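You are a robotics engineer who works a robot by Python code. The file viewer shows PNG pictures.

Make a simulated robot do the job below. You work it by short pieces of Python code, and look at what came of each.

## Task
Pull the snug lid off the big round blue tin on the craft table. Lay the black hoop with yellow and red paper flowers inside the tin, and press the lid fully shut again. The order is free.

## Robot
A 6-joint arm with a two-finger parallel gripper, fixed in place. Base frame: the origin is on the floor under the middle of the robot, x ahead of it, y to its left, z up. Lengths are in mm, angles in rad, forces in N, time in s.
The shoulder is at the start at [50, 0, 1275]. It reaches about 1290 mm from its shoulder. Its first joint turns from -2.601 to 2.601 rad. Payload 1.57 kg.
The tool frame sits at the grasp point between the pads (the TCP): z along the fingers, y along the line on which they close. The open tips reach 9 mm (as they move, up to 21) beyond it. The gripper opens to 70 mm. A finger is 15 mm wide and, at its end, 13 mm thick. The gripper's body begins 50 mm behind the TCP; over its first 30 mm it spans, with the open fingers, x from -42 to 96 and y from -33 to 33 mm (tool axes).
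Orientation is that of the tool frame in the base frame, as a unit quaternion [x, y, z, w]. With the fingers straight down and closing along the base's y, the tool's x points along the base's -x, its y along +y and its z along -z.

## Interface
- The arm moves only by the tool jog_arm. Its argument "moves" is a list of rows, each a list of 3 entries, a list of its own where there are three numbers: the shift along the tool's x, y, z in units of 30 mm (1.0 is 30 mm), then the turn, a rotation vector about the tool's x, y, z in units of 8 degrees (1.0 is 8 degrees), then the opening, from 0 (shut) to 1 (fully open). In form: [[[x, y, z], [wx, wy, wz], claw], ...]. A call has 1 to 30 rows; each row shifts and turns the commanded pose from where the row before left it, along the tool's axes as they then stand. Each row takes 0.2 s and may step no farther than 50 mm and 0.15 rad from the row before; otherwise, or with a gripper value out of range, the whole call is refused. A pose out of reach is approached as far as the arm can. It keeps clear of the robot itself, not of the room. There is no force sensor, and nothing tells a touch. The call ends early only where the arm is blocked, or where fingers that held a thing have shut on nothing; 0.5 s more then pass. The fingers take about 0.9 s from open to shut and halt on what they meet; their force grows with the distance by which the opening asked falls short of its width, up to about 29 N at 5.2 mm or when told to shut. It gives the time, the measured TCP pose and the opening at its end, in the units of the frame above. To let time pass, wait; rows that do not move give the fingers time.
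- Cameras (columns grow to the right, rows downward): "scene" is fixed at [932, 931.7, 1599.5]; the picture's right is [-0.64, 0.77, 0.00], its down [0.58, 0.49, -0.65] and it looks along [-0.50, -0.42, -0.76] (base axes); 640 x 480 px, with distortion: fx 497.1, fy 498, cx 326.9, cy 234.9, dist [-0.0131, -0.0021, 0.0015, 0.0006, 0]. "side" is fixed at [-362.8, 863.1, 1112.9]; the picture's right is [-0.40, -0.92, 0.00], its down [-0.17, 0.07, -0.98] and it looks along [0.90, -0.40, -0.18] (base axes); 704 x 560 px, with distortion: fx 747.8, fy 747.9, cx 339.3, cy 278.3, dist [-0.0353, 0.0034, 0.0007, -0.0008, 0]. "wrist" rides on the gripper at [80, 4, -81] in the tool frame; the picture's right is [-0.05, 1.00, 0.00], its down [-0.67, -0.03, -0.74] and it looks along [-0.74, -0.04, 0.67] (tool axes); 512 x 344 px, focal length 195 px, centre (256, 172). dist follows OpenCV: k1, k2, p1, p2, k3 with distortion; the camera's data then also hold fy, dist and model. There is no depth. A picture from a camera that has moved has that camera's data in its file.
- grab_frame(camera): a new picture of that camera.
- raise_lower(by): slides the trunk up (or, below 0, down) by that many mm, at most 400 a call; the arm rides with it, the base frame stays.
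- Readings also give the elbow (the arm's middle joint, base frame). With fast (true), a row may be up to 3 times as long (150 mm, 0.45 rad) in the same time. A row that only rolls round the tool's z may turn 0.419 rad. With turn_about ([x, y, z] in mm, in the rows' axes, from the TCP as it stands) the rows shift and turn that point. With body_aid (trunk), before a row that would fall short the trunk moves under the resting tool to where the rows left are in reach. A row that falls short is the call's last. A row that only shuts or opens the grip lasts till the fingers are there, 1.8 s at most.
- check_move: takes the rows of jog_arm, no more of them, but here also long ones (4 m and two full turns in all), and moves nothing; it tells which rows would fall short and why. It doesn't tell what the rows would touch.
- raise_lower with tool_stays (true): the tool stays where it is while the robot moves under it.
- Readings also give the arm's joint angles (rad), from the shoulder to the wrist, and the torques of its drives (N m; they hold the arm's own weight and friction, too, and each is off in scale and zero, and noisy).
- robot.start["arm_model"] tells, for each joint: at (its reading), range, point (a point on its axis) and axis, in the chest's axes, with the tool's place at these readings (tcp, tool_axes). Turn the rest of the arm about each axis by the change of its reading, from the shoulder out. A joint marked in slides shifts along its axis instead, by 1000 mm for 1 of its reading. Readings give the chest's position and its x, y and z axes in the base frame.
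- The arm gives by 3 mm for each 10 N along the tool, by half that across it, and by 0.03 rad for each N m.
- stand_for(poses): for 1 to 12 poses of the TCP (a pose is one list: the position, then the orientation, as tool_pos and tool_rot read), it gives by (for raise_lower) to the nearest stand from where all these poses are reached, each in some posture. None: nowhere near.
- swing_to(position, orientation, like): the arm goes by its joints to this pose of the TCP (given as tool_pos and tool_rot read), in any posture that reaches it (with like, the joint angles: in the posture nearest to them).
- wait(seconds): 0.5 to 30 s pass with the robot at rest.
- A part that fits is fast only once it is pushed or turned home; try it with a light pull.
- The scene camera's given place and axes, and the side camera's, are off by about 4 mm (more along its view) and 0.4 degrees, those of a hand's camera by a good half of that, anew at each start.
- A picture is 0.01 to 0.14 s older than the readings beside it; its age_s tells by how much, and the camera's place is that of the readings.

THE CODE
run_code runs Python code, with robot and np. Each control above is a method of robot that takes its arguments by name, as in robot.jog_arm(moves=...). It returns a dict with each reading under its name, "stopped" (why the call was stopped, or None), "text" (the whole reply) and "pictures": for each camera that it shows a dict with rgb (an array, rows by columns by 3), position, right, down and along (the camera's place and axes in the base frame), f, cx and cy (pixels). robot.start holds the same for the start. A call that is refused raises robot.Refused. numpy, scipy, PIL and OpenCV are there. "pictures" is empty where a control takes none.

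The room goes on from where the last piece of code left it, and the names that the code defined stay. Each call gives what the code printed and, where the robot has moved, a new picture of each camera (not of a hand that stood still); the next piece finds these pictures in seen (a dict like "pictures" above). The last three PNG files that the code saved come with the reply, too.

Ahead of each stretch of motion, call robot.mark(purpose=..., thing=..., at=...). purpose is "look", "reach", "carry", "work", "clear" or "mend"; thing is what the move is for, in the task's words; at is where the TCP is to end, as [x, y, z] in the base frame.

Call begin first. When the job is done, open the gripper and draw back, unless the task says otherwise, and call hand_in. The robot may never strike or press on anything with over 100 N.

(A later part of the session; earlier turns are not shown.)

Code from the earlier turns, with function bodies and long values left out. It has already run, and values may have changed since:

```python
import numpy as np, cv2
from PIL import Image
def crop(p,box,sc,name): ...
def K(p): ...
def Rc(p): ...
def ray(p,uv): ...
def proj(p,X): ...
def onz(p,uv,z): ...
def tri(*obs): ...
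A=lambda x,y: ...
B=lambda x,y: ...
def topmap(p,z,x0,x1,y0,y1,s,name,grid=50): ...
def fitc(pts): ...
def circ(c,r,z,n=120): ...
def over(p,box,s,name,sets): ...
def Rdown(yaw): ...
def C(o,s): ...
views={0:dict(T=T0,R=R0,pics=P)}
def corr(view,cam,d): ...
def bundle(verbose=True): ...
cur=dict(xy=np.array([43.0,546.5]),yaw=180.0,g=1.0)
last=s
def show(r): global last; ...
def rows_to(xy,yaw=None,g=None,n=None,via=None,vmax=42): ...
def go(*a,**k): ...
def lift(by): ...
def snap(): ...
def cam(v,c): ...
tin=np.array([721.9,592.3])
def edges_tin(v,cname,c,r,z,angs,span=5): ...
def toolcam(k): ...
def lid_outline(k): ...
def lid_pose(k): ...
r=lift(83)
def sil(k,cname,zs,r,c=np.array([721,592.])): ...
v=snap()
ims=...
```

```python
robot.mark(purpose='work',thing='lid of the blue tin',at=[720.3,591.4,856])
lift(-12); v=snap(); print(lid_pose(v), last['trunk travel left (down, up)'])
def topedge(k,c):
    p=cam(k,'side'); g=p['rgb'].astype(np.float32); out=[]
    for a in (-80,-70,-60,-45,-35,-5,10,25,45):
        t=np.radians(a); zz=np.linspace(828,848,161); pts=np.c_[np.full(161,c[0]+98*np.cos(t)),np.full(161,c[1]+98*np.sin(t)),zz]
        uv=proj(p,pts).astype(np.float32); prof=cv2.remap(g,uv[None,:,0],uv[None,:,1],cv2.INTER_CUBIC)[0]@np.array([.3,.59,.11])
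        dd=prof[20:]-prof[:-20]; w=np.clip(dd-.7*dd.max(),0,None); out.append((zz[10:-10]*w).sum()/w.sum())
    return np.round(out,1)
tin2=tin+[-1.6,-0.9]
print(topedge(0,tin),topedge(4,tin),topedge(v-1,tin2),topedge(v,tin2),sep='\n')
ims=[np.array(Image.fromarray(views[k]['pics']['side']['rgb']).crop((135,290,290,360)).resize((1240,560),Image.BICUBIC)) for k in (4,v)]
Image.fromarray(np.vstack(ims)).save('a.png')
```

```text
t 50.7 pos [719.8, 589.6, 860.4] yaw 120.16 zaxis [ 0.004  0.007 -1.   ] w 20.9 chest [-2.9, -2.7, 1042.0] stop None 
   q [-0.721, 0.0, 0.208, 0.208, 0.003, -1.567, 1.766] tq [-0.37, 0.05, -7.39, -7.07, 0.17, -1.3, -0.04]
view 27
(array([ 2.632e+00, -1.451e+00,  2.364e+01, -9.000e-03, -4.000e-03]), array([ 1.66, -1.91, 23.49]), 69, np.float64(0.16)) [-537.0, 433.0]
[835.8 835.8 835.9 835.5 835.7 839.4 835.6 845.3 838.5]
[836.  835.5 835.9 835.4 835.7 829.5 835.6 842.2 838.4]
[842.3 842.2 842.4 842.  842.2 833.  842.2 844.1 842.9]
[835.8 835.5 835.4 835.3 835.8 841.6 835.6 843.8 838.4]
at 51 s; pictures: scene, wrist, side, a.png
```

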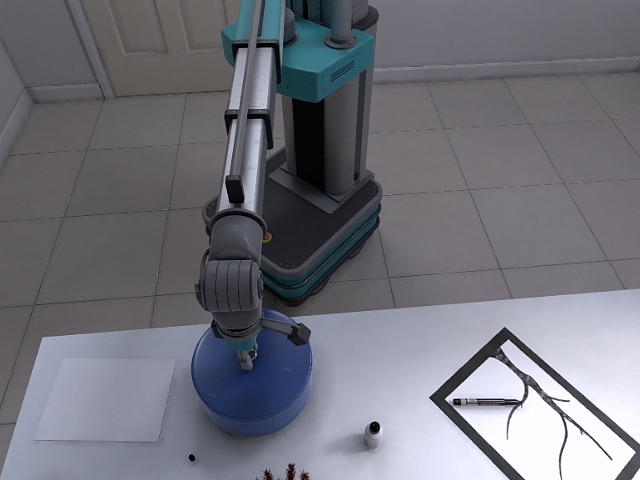

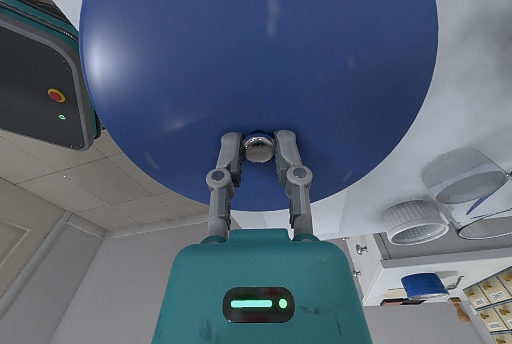

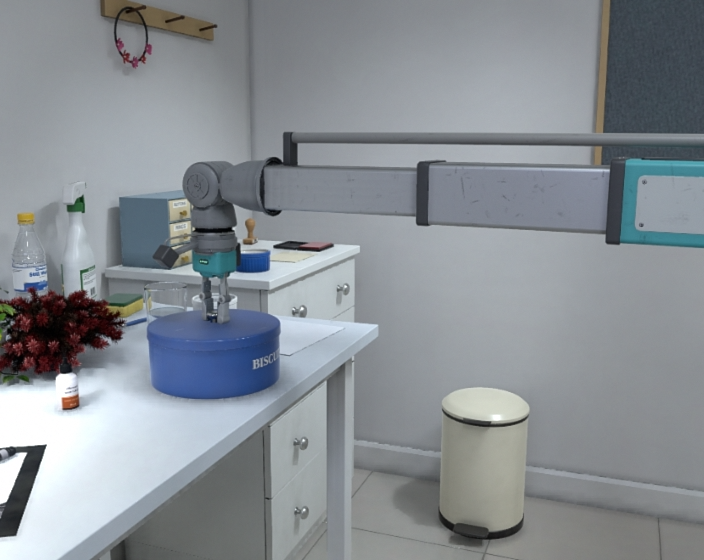

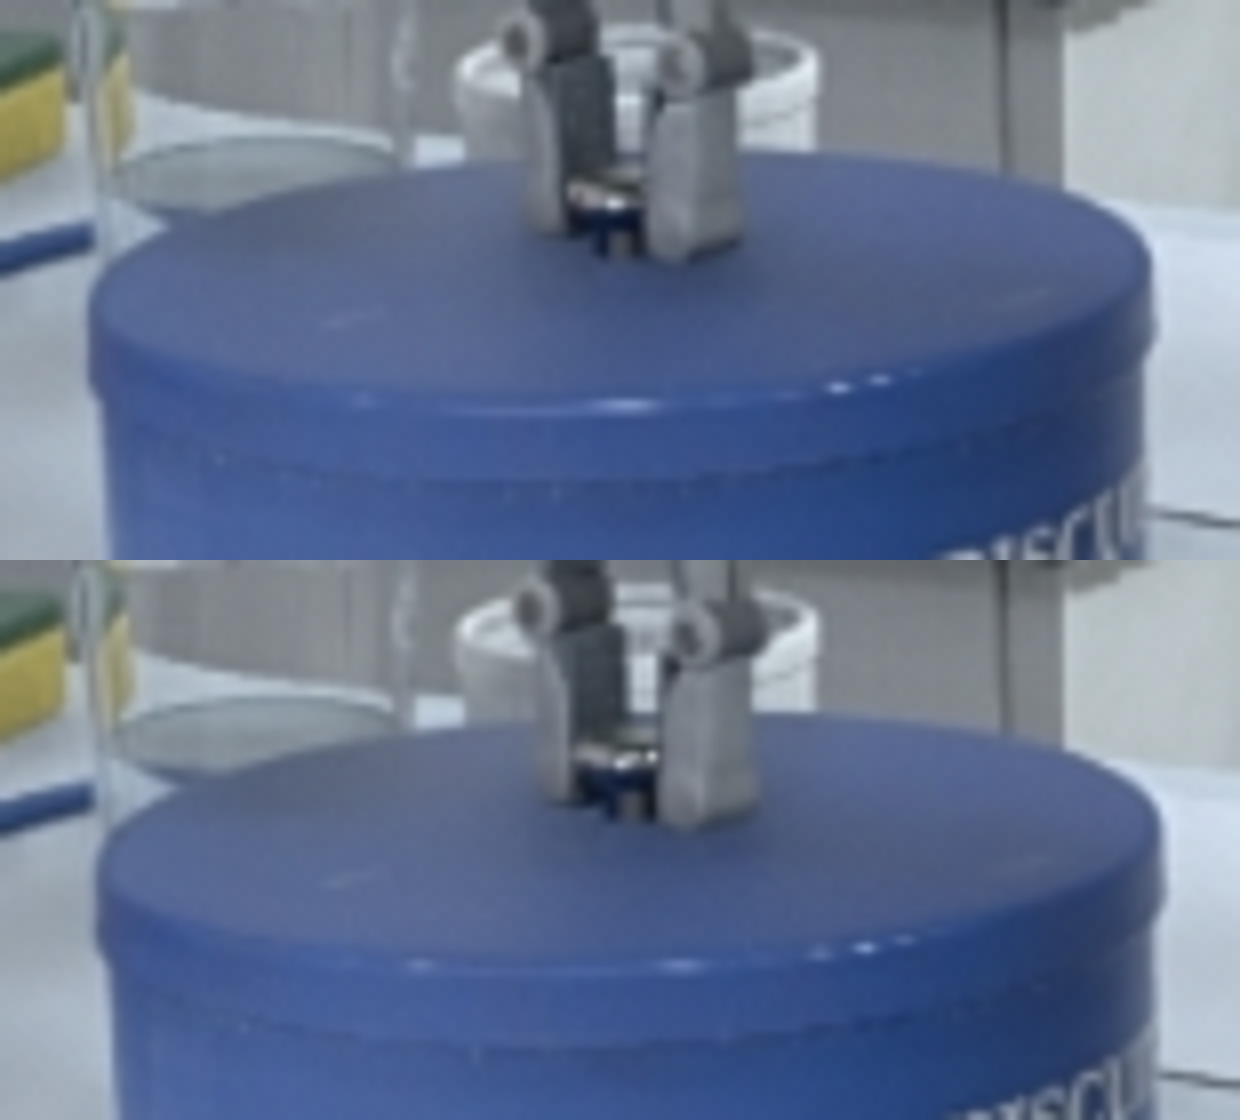

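```python
robot.mark(purpose='work',thing='lid of the blue tin',at=[720.3,591.4,859.5])
lift(-3); v=snap(); print(lid_pose(v), last['trunk travel left (down, up)'],topedge(v,tin2),edges_tin(v,'scene',tin,97,750,np.arange(-20,110,2)))
depth=lid_pose(v)[1][2]; neutral=861.6-(25.22-depth); print('neutral',neutral)
lift(neutral-0.5-853); v=snap(); print(lid_pose(v), last['trunk travel left (down, up)'],topedge(v,tin2),edges_tin(v,'scene',tin,97,750,np.arange(-20,110,2)))
ims=[np.array(Image.fromarray(views[k]['pics']['side']['rgb']).crop((135,290,290,360)).resize((1240,560),Image.BICUBIC)) for k in (4,v)]
Image.fromarray(np.vstack(ims)).save('a.png')
```

```text
t 51.5 pos [719.8, 589.6, 860.2] yaw 120.16 zaxis [ 0.     0.004 -1.   ] w 20.4 chest [-2.7, -2.5, 1042.1] stop the arm was blocked; the commanded pose is now the measured one 
   q [-0.721, 0.0, 0.208, 0.208, 0.002, -1.571, 1.766] tq [0.18, 0.05, 1.01, 1.11, 0.05, 0.19, -0.01]
view 28
(array([ 2.458e+00, -1.043e+00,  2.347e+01, -7.000e-03, -4.000e-03]), array([ 1.65, -1.48, 23.33]), 70, np.float64(0.16)) [-537.0, 433.0] [835.8 835.5 835.6 835.3 835.8 841.  835.5 843.4 838.4] (array([719.49, 590.45,  98.4 ]), 60, np.float64(0.14))
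neutral 859.71
t 52.2 pos [723.5, 592.7, 861.2] yaw 120.16 zaxis [ 0.     0.004 -1.   ] w 20.4 chest [0.1, 0.4, 1047.9] stop None 
   q [-0.721, 0.0, 0.208, 0.208, 0.002, -1.566, 1.766] tq [0.34, 0.05, 0.22, 0.52, 0.06, 0.02, -0.01]
view 29
(array([ 2.2410e+00, -1.2390e+00,  2.3524e+01, -1.0000e-03, -0.0000e+00]), array([ 2.13, -1.26, 23.51]), 69, np.float64(0.08)) [-543.0, 427.0] [836.7 837.1 837.2 837.6 838.2 833.  838.8 844.1 839.6] (array([722.21, 592.53,  98.02]), 58, np.float64(0.15))
at 52 s; pictures: scene, wrist, side, a.png
```

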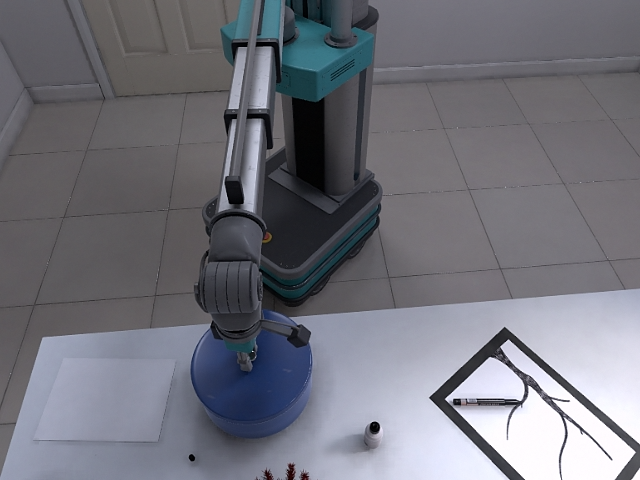

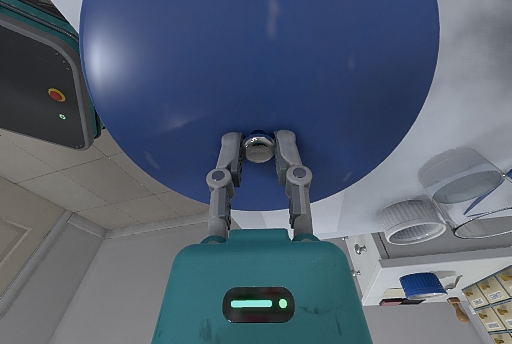

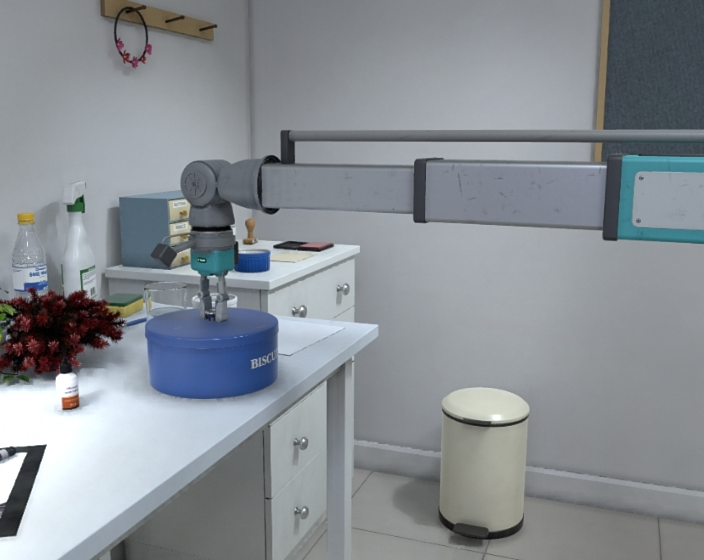

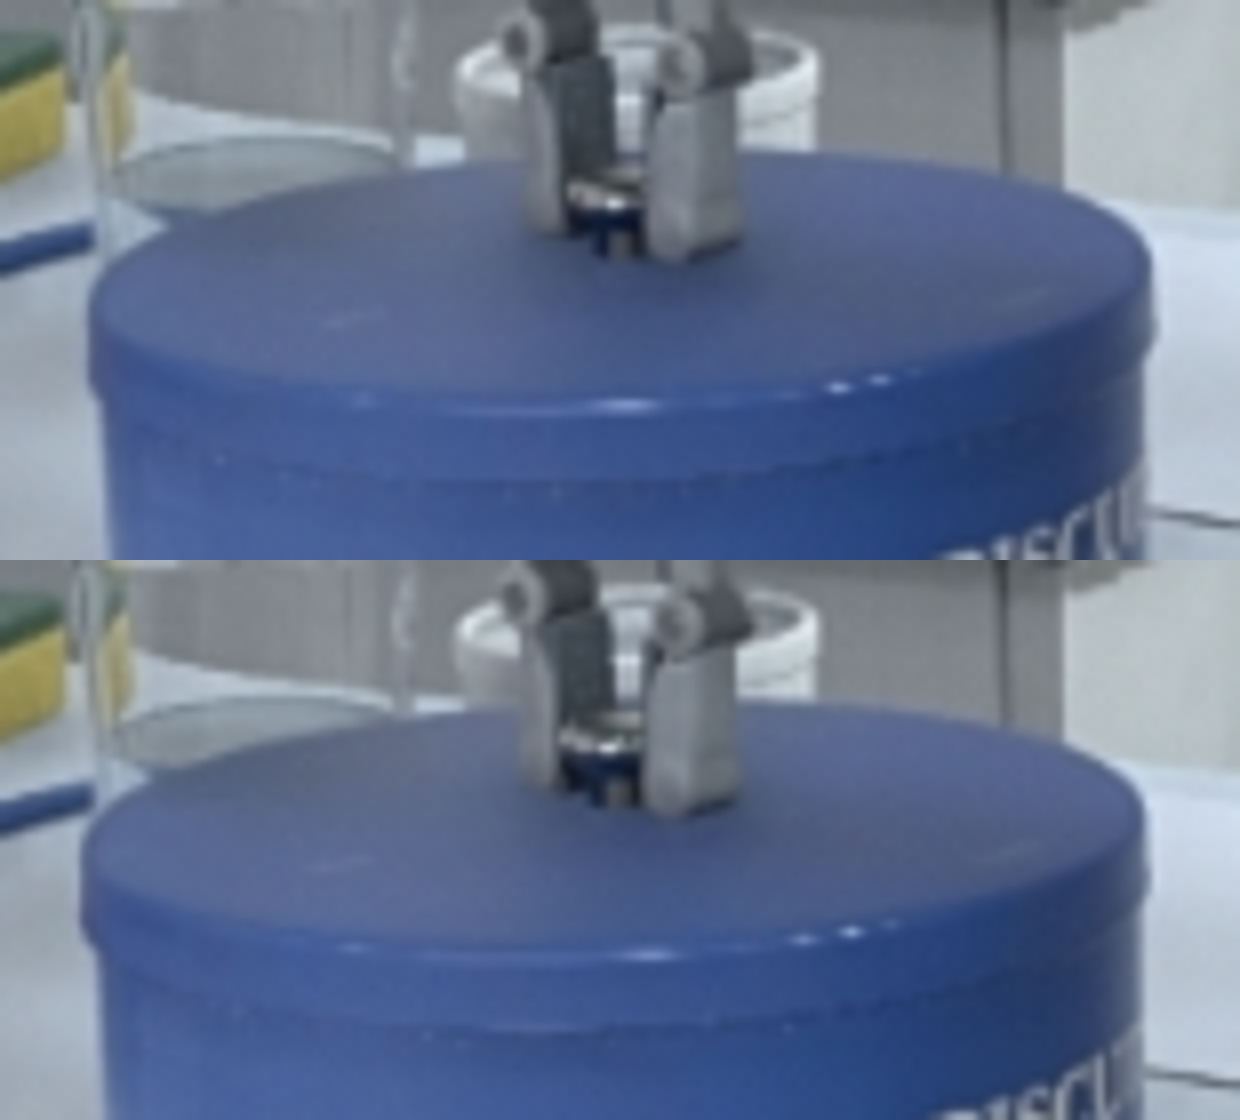

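```python
def edgez(k,c,r,z0,angs,sign,span=6):
    p=cam(k,'side'); g=p['rgb'].astype(np.float32); out=[]
    for a0 in angs:
        zz=np.linspace(z0-span,z0+span,121); prof=0
        for a in np.linspace(a0-4,a0+4,9):
            t=np.radians(a); pts=np.c_[np.full(121,c[0]+r*np.cos(t)),np.full(121,c[1]+r*np.sin(t)),zz]
            uv=proj(p,pts).astype(np.float32); prof=prof+cv2.remap(g,uv[None,:,0],uv[None,:,1],cv2.INTER_CUBIC)[0]@np.array([.3,.59,.11])
        dd=sign*(prof[20:]-prof[:-20]); w=np.clip(dd-.6*dd.max(),0,None); out.append((zz[10:-10]*w).sum()/w.sum())
    return np.round(out,1)
def textshift(k,ref=4):
    f=lambda j:cv2.cvtColor(views[j]['pics']['side']['rgb'],cv2.COLOR_RGB2GRAY).astype(np.float32)
    a=f(ref)[352:373,248:272]; M=np.array([[1,0,248],[0,1,352]],np.float32)
    _,M=cv2.findTransformECC(a,f(k),M,cv2.MOTION_TRANSLATION,(3,100,1e-5),None,3); return np.round(M[:,2]-[248,352],2)
def report(k):
    c=edges_tin(k,'scene',tin,97,750,np.arange(-20,110,2))[0]; c=c[:2]+(c[2]-98.35)*np.array([.75,.75])+[0.25,0.7]
    print(k,'c',np.round(c,1),'bottom',edgez(k,c,97.5,750,(120,145,170,195,220),-1),'top',edgez(k,c,98,837,(-80,-65,-50,-35,10),1),'skirt',edgez(k,c,99.5,823,(130,150,170,190,210),1,4),'text',textshift(k))
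for k in (0,4,27,28,29): report(k)
ims=[np.array(Image.fromarray(views[k]['pics']['side']['rgb']).crop((135,295,290,405)).resize((930,660),Image.BICUBIC)) for k in (4,29)]
Image.fromarray(np.hstack(ims)).save('a.png')
```

```text
0 c [722.  592.5] bottom [750.  750.  750.  750.1 750.7] top [835.9 835.6 835.6 835.7 835.7] skirt [822.1 822.1 821.9 822.4 822.1] text [-0.12 -0.02]
4 c [721.9 592.3] bottom [750.  749.9 749.9 750.  750.7] top [835.9 835.5 835.6 835.7 835.6] skirt [822.  822.  821.7 822.3 822. ] text [-0.05  0.02]
27 c [719.7 591.2] bottom [750.  749.9 750.  750.1 750.7] top [835.7 835.5 835.5 835.8 835.7] skirt [822.  821.5 821.9 822.1 822.6] text [1.08 0.34]
28 c [719.8 591.2] bottom [750.  749.9 749.9 750.  750.7] top [835.8 835.4 835.4 835.8 835.6] skirt [821.9 821.4 821.9 822.3 822.2] text [1.13 0.34]
29 c [722.2 593. ] bottom [750.  749.9 749.9 750.  750.7] top [837.4 837.1 837.5 837.9 838.1] skirt [824.5 823.9 824.3 824.2 824.4] text [-0.56  0.03]
at 52 s; pictures: a.png
```

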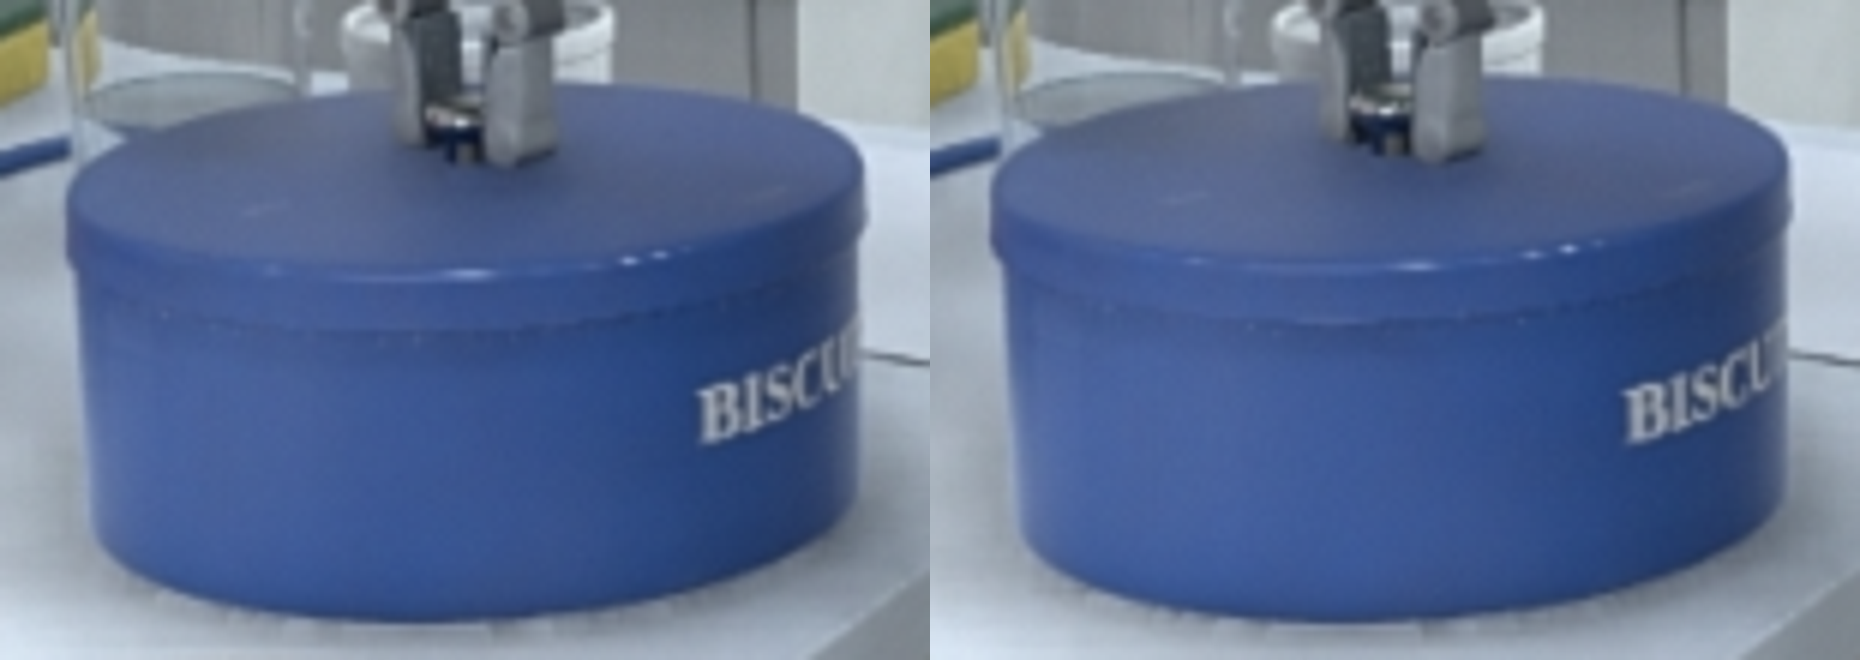

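```python
for k,zl in ((26,834),(27,828),(28,828),(29,830)): print(k,'lid',sil(k,'side',np.linspace(zl-3,zl+3,7),99.5),'| tin',sil(k,'side',np.linspace(795,816,12),97.3))
robot.mark(purpose='work',thing='lid of the blue tin',at=[722.8,593,882])
lift(20); v=snap(); print(lid_pose(v), last['trunk travel left (down, up)'])
print('lid',sil(v,'side',np.linspace(847,853,7),99.5),'| tin',sil(v,'side',np.linspace(795,816,12),97.3))
for k,z in ((0,835),(4,835),(5,865),(25,864.4),(26,841.5),(27,835),(28,835),(29,837.1),(v,857.1)):
    l=edges_tin(k,'scene',tin,99.5,z,np.r_[np.arange(130,200,2),np.arange(270,335,2)],span=4)[0];t=edges_tin(k,'scene',tin,97,750,np.arange(-20,110,2))[0]
    t2=t[:2]+(t[2]-98.35)*.75
    print(k,l,t,np.round(l[:2]-t2,2))
crop(views[v]['pics']['side'],(130,260,300,410),7,'b.png')
```

```text
26 lid off -0.09 r 99.80 | tin off -0.31 r 97.77
27 lid off -0.75 r 99.71 | tin off -0.61 r 97.87
28 lid off -0.78 r 99.66 | tin off -0.69 r 97.92
29 lid off 2.15 r 99.50 | tin off 1.55 r 97.65
t 53.2 pos [722.0, 591.9, 881.1] yaw 120.16 zaxis [ 0.     0.004 -1.   ] w 20.4 chest [-0.1, 1.3, 1068.4] stop None 
   q [-0.721, 0.0, 0.208, 0.208, 0.002, -1.566, 1.766] tq [0.11, 0.05, 0.02, 0.17, 0.01, -0.02, 0.0]
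view 30
(array([ 2.6070e+00, -1.2610e+00,  2.3613e+01, -3.0000e-03,  1.0000e-03]), array([ 2.15, -1.1 , 23.62]), 70, np.float64(0.11)) [-563.0, 407.0]
lid off 1.35 r 99.56 | tin off 1.60 r 97.63
0 [722.08 592.76  99.95] [721.97 591.95  98.1 ] [0.3 1. ]
4 [721.91 592.62  99.94] [721.74 591.64  98.28] [0.22 1.03]
5 [722.02 593.34  99.8 ] [721.77 591.71  98.24] [0.33 1.71]
25 [720.03 592.    99.86] [720.03 590.62  98.47] [-0.09  1.29]
26 [720.19 592.17  99.94] [719.91 590.59  98.52] [0.15 1.45]
27 [719.91 591.52  99.91] [719.23 590.26  98.63] [0.47 1.05]
28 [719.89 591.47  99.87] [719.49 590.45  98.4 ] [0.36 0.98]
29 [722.5  594.05  99.88] [722.21 592.53  98.02] [0.54 1.77]
30 [722.43 593.63  99.8 ] [722.32 592.57  98.  ] [0.37 1.32]
at 53 s; pictures: scene, wrist, side, b.png
```

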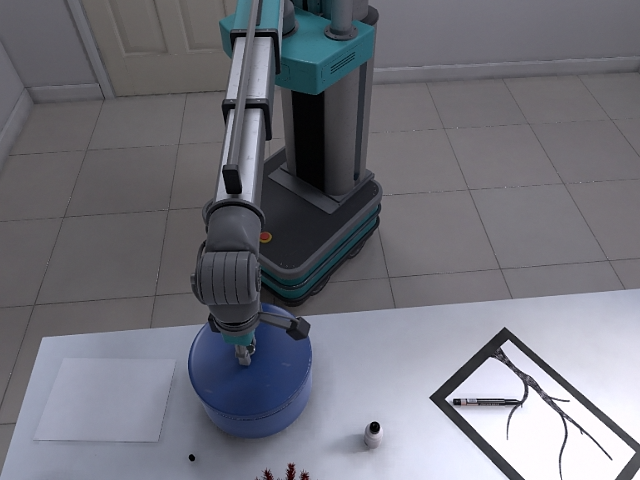

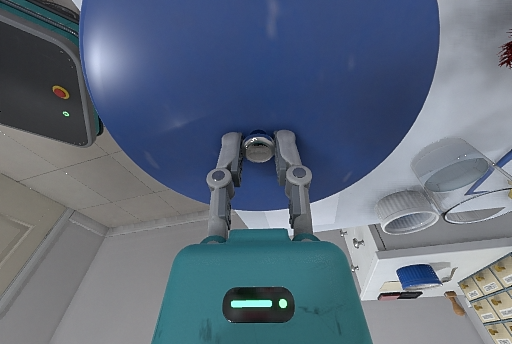

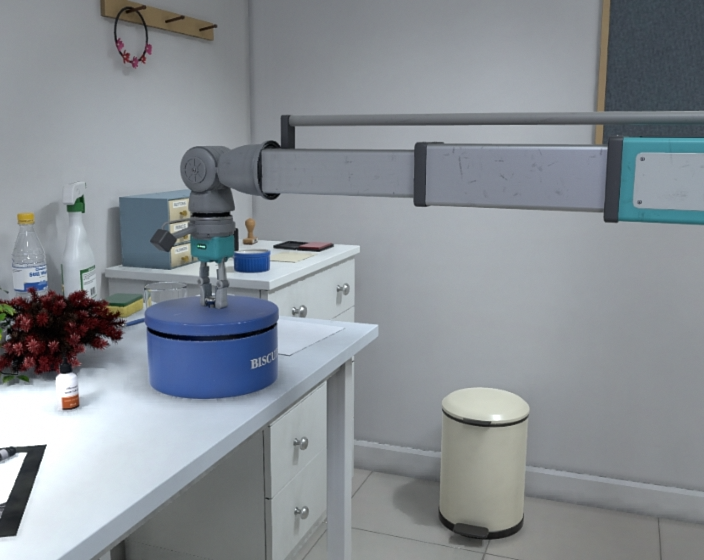

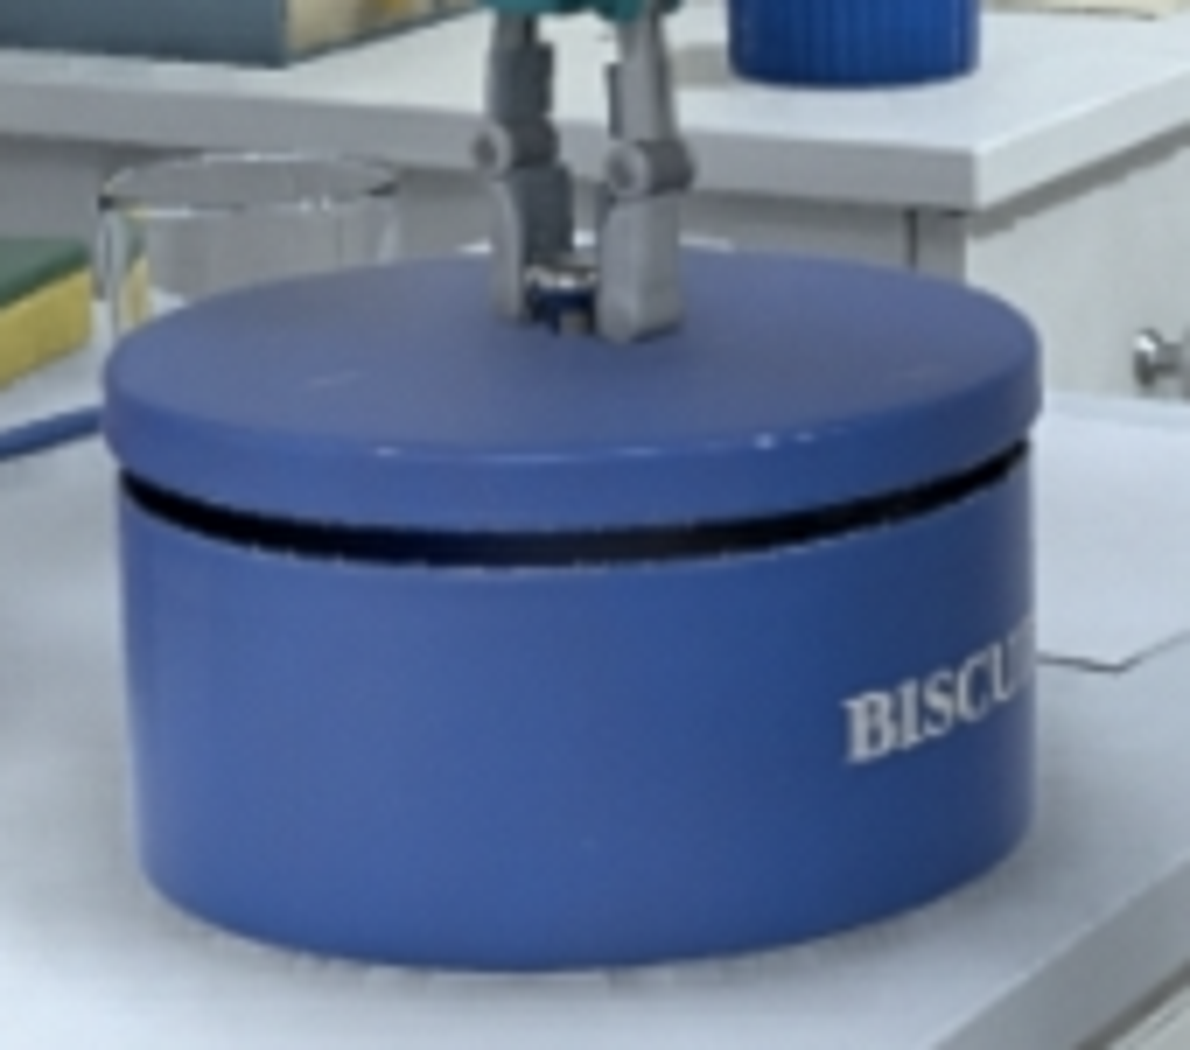

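```python
def cent(k):
    l=edges_tin(k,'scene',tin,99.5,835,np.r_[np.arange(130,200,2),np.arange(270,335,2)],span=4)[0];t=edges_tin(k,'scene',tin,97,750,np.arange(-20,110,2))[0]
    print(k,'scene off',np.round(l[:2]-t[:2]-(t[2]-98.35)*.75,2),'lid',sil(k,'side',np.linspace(825,831,7),99.5),'| tin',sil(k,'side',np.linspace(795,816,12),97.3))
robot.mark(purpose='work',thing='lid of the blue tin',at=[722.5,592.5,859.9])
lift(-26); v=snap(); print(lid_pose(v), last['trunk travel left (down, up)']); report(v); cent(0); cent(v)
```

```text
t 54.0 pos [721.7, 590.8, 859.9] yaw 120.16 zaxis [ 0.001  0.006 -1.   ] w 20.4 chest [-2.3, -1.5, 1042.4] stop None 
   q [-0.721, 0.0, 0.208, 0.208, 0.002, -1.569, 1.766] tq [0.0, 0.03, -2.43, -2.23, 0.15, -0.27, -0.01]
view 31
(array([ 2.4340e+00, -1.1990e+00,  2.3577e+01, -3.0000e-03, -2.0000e-03]), array([ 2.13, -1.4 , 23.52]), 69, np.float64(0.12)) [-537.0, 433.0]
31 c [721.1 592.2] bottom [750.  749.9 749.9 750.  750.7] top [835.3 835.3 835.2 835.6 835.7] skirt [822.2 822.2 821.7 822.1 821.9] text [0.16 0.13]
0 scene off [0.3 1. ] lid off 0.98 r 99.43 | tin off 1.08 r 97.64
31 scene off [0.54 1.35] lid off 0.54 r 99.67 | tin off 0.65 r 97.71
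at 54 s; pictures: scene, wrist, side
```

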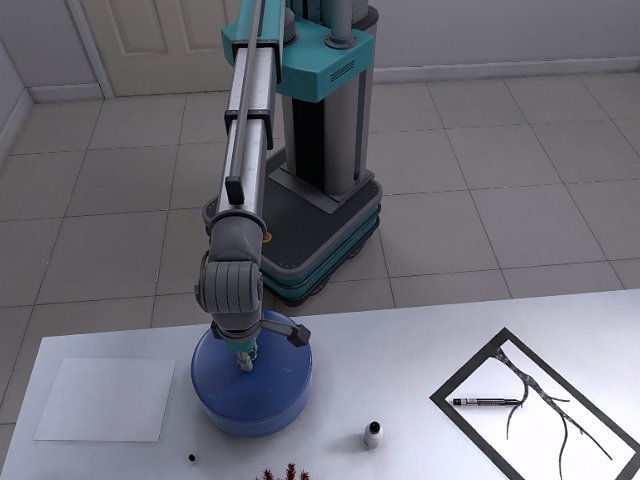

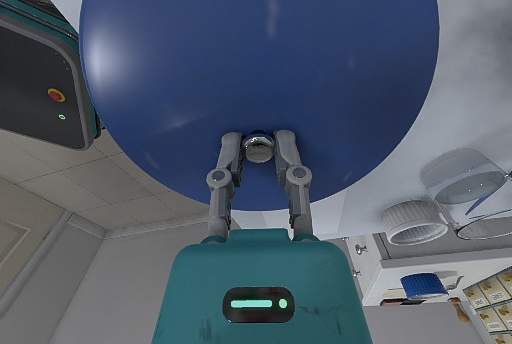

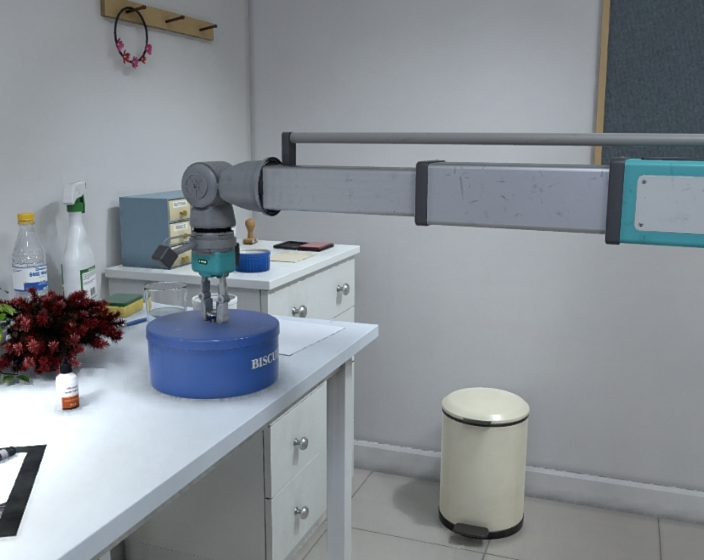

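```python
robot.mark(purpose='clear',thing='lid of the blue tin',at=[722.5,592.5,960])
lift(2.2); v=snap(); print(lid_pose(v), last['trunk travel left (down, up)']); report(v); cent(v)
if last['trunk travel left (down, up)'][0]>=-540:
    r=robot.jog_arm(moves=[[[0,0,0],[0,0,0],1.0]]); cur['g']=1.0; show(r)
    v=snap(); print(lid_pose(v)); report(v); cent(v)
```

```text
t 54.5 pos [721.7, 590.8, 859.9] yaw 120.16 zaxis [ 0.003  0.005 -1.   ] w 20.4 chest [-1.8, -0.1, 1044.4] stop None 
   q [-0.721, 0.0, 0.208, 0.208, 0.002, -1.567, 1.766] tq [0.07, 0.07, -0.77, -0.53, 0.03, -0.21, 0.0]
view 32
(array([ 2.4450e+00, -1.3420e+00,  2.3547e+01, -2.0000e-03, -1.0000e-03]), array([ 2.16, -1.41, 23.52]), 69, np.float64(0.11)) [-539.0, 431.0]
32 c [721.2 592.2] bottom [750.  749.9 749.9 750.  750.7] top [835.3 835.2 835.4 835.6 835.7] skirt [822.5 822.2 821.7 822.2 821.7] text [0.18 0.15]
32 scene off [0.48 1.35] lid off 0.54 r 99.68 | tin off 0.64 r 97.70
t 55.7 pos [723.6, 592.4, 858.0] yaw 120.16 zaxis [ 0.002  0.003 -1.   ] w 69.8 chest [-0.2, 0.8, 1044.2] stop None 
   q [-0.723, 0.0, 0.208, 0.208, 0.0, -1.567, 1.766] tq [0.16, 0.06, -0.35, -0.19, 0.02, 0.03, 0.01]
view 33
(array([ 2.1830e+00, -4.7300e+00,  2.2122e+01, -4.0000e-03, -4.0000e-03]), array([ 1.91, -5.17, 21.95]), 58, np.float64(0.12))
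33 c [719.7 591.3] bottom [750.  749.9 749.9 750.1 750.7] top [835.8 835.5 835.6 834.6 835.6] skirt [822.  821.4 822.  822.2 822.1] text [1.05 0.32]
33 scene off [0.4 1.1] lid off -0.73 r 99.68 | tin off -0.51 r 97.82
at 56 s; pictures: scene, wrist, side
```

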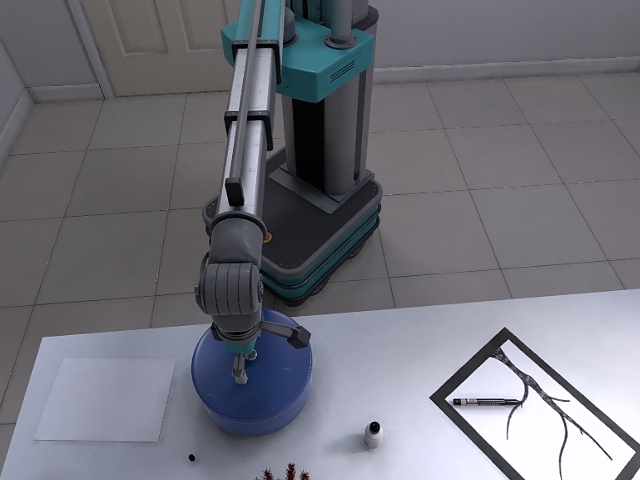

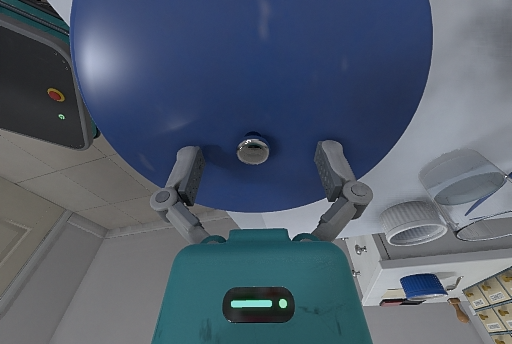

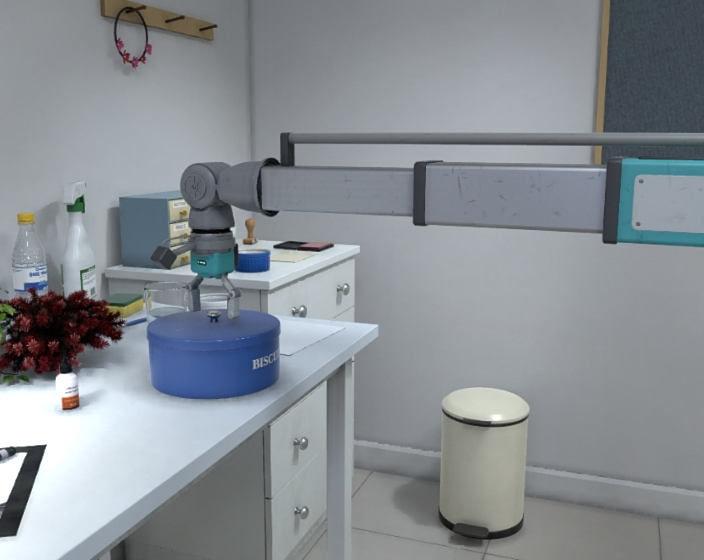

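```python
robot.mark(purpose='clear',thing='lid of the blue tin',at=[723,592.5,978])
lift(120); v=snap(); report(0); report(v); cent(0); cent(v)
ims=[np.array(Image.fromarray(views[k]['pics']['side']['rgb']).crop((135,295,290,405)).resize((930,660),Image.BICUBIC)) for k in (0,v)]
Image.fromarray(np.hstack(ims)).save('a.png')
```

```text
t 57.4 pos [722.6, 591.6, 980.2] yaw 120.16 zaxis [ 0.002  0.003 -1.   ] w 69.8 chest [0.5, -0.2, 1164.3] stop None 
   q [-0.721, 0.0, 0.208, 0.208, 0.0, -1.567, 1.766] tq [0.16, 0.03, 0.19, 0.38, 0.02, 0.03, -0.01]
view 34
0 c [722.  592.5] bottom [750.  750.  750.  750.1 750.7] top [835.9 835.6 835.6 835.7 835.7] skirt [822.1 822.1 821.9 822.4 822.1] text [-0.12 -0.02]
34 c [719.7 591.3] bottom [750.  749.9 750.  750.1 750.7] top [835.8 835.1 835.3 835.8 835.7] skirt [822.  821.4 822.  822.3 822.2] text [1.05 0.34]
0 scene off [0.3 1. ] lid off 0.98 r 99.43 | tin off 1.08 r 97.64
34 scene off [0.46 1.12] lid off -0.75 r 99.70 | tin off -0.50 r 97.84
at 57 s; pictures: scene, wrist, side, a.png
```

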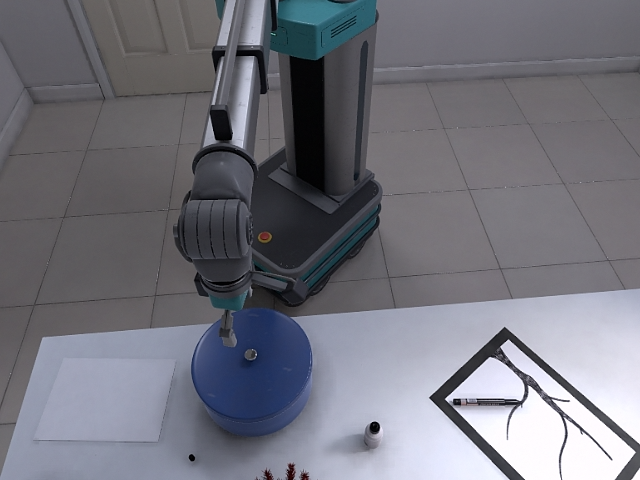

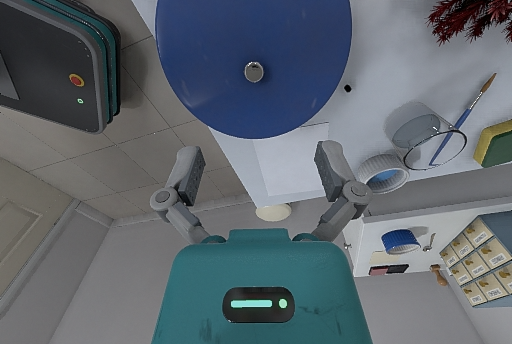

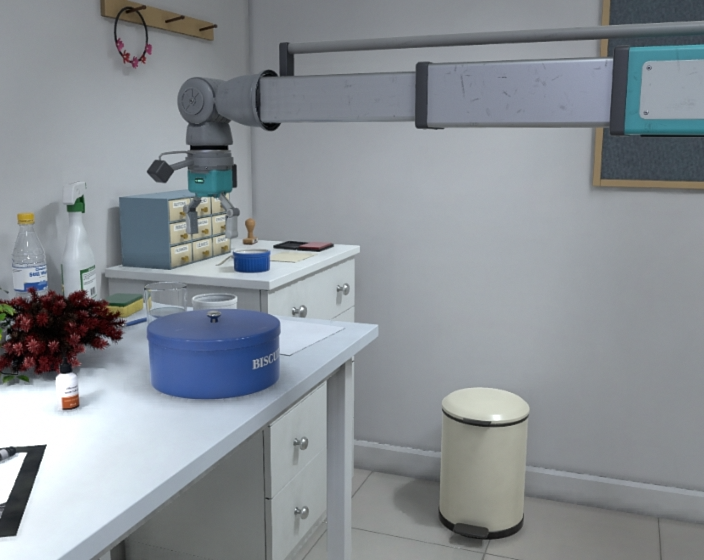

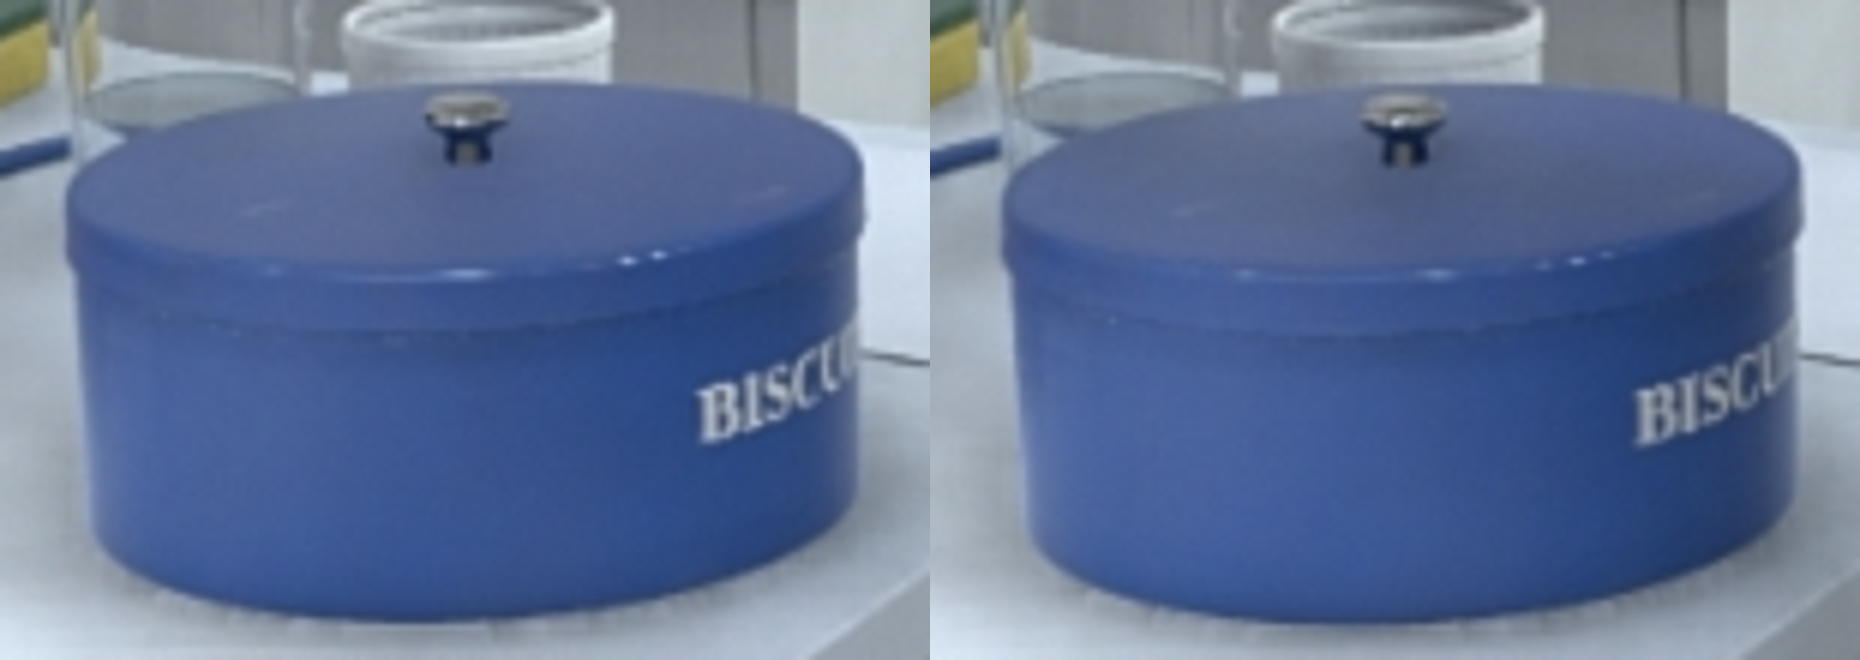

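Request:
hand_in()

```text
Handed in.
```

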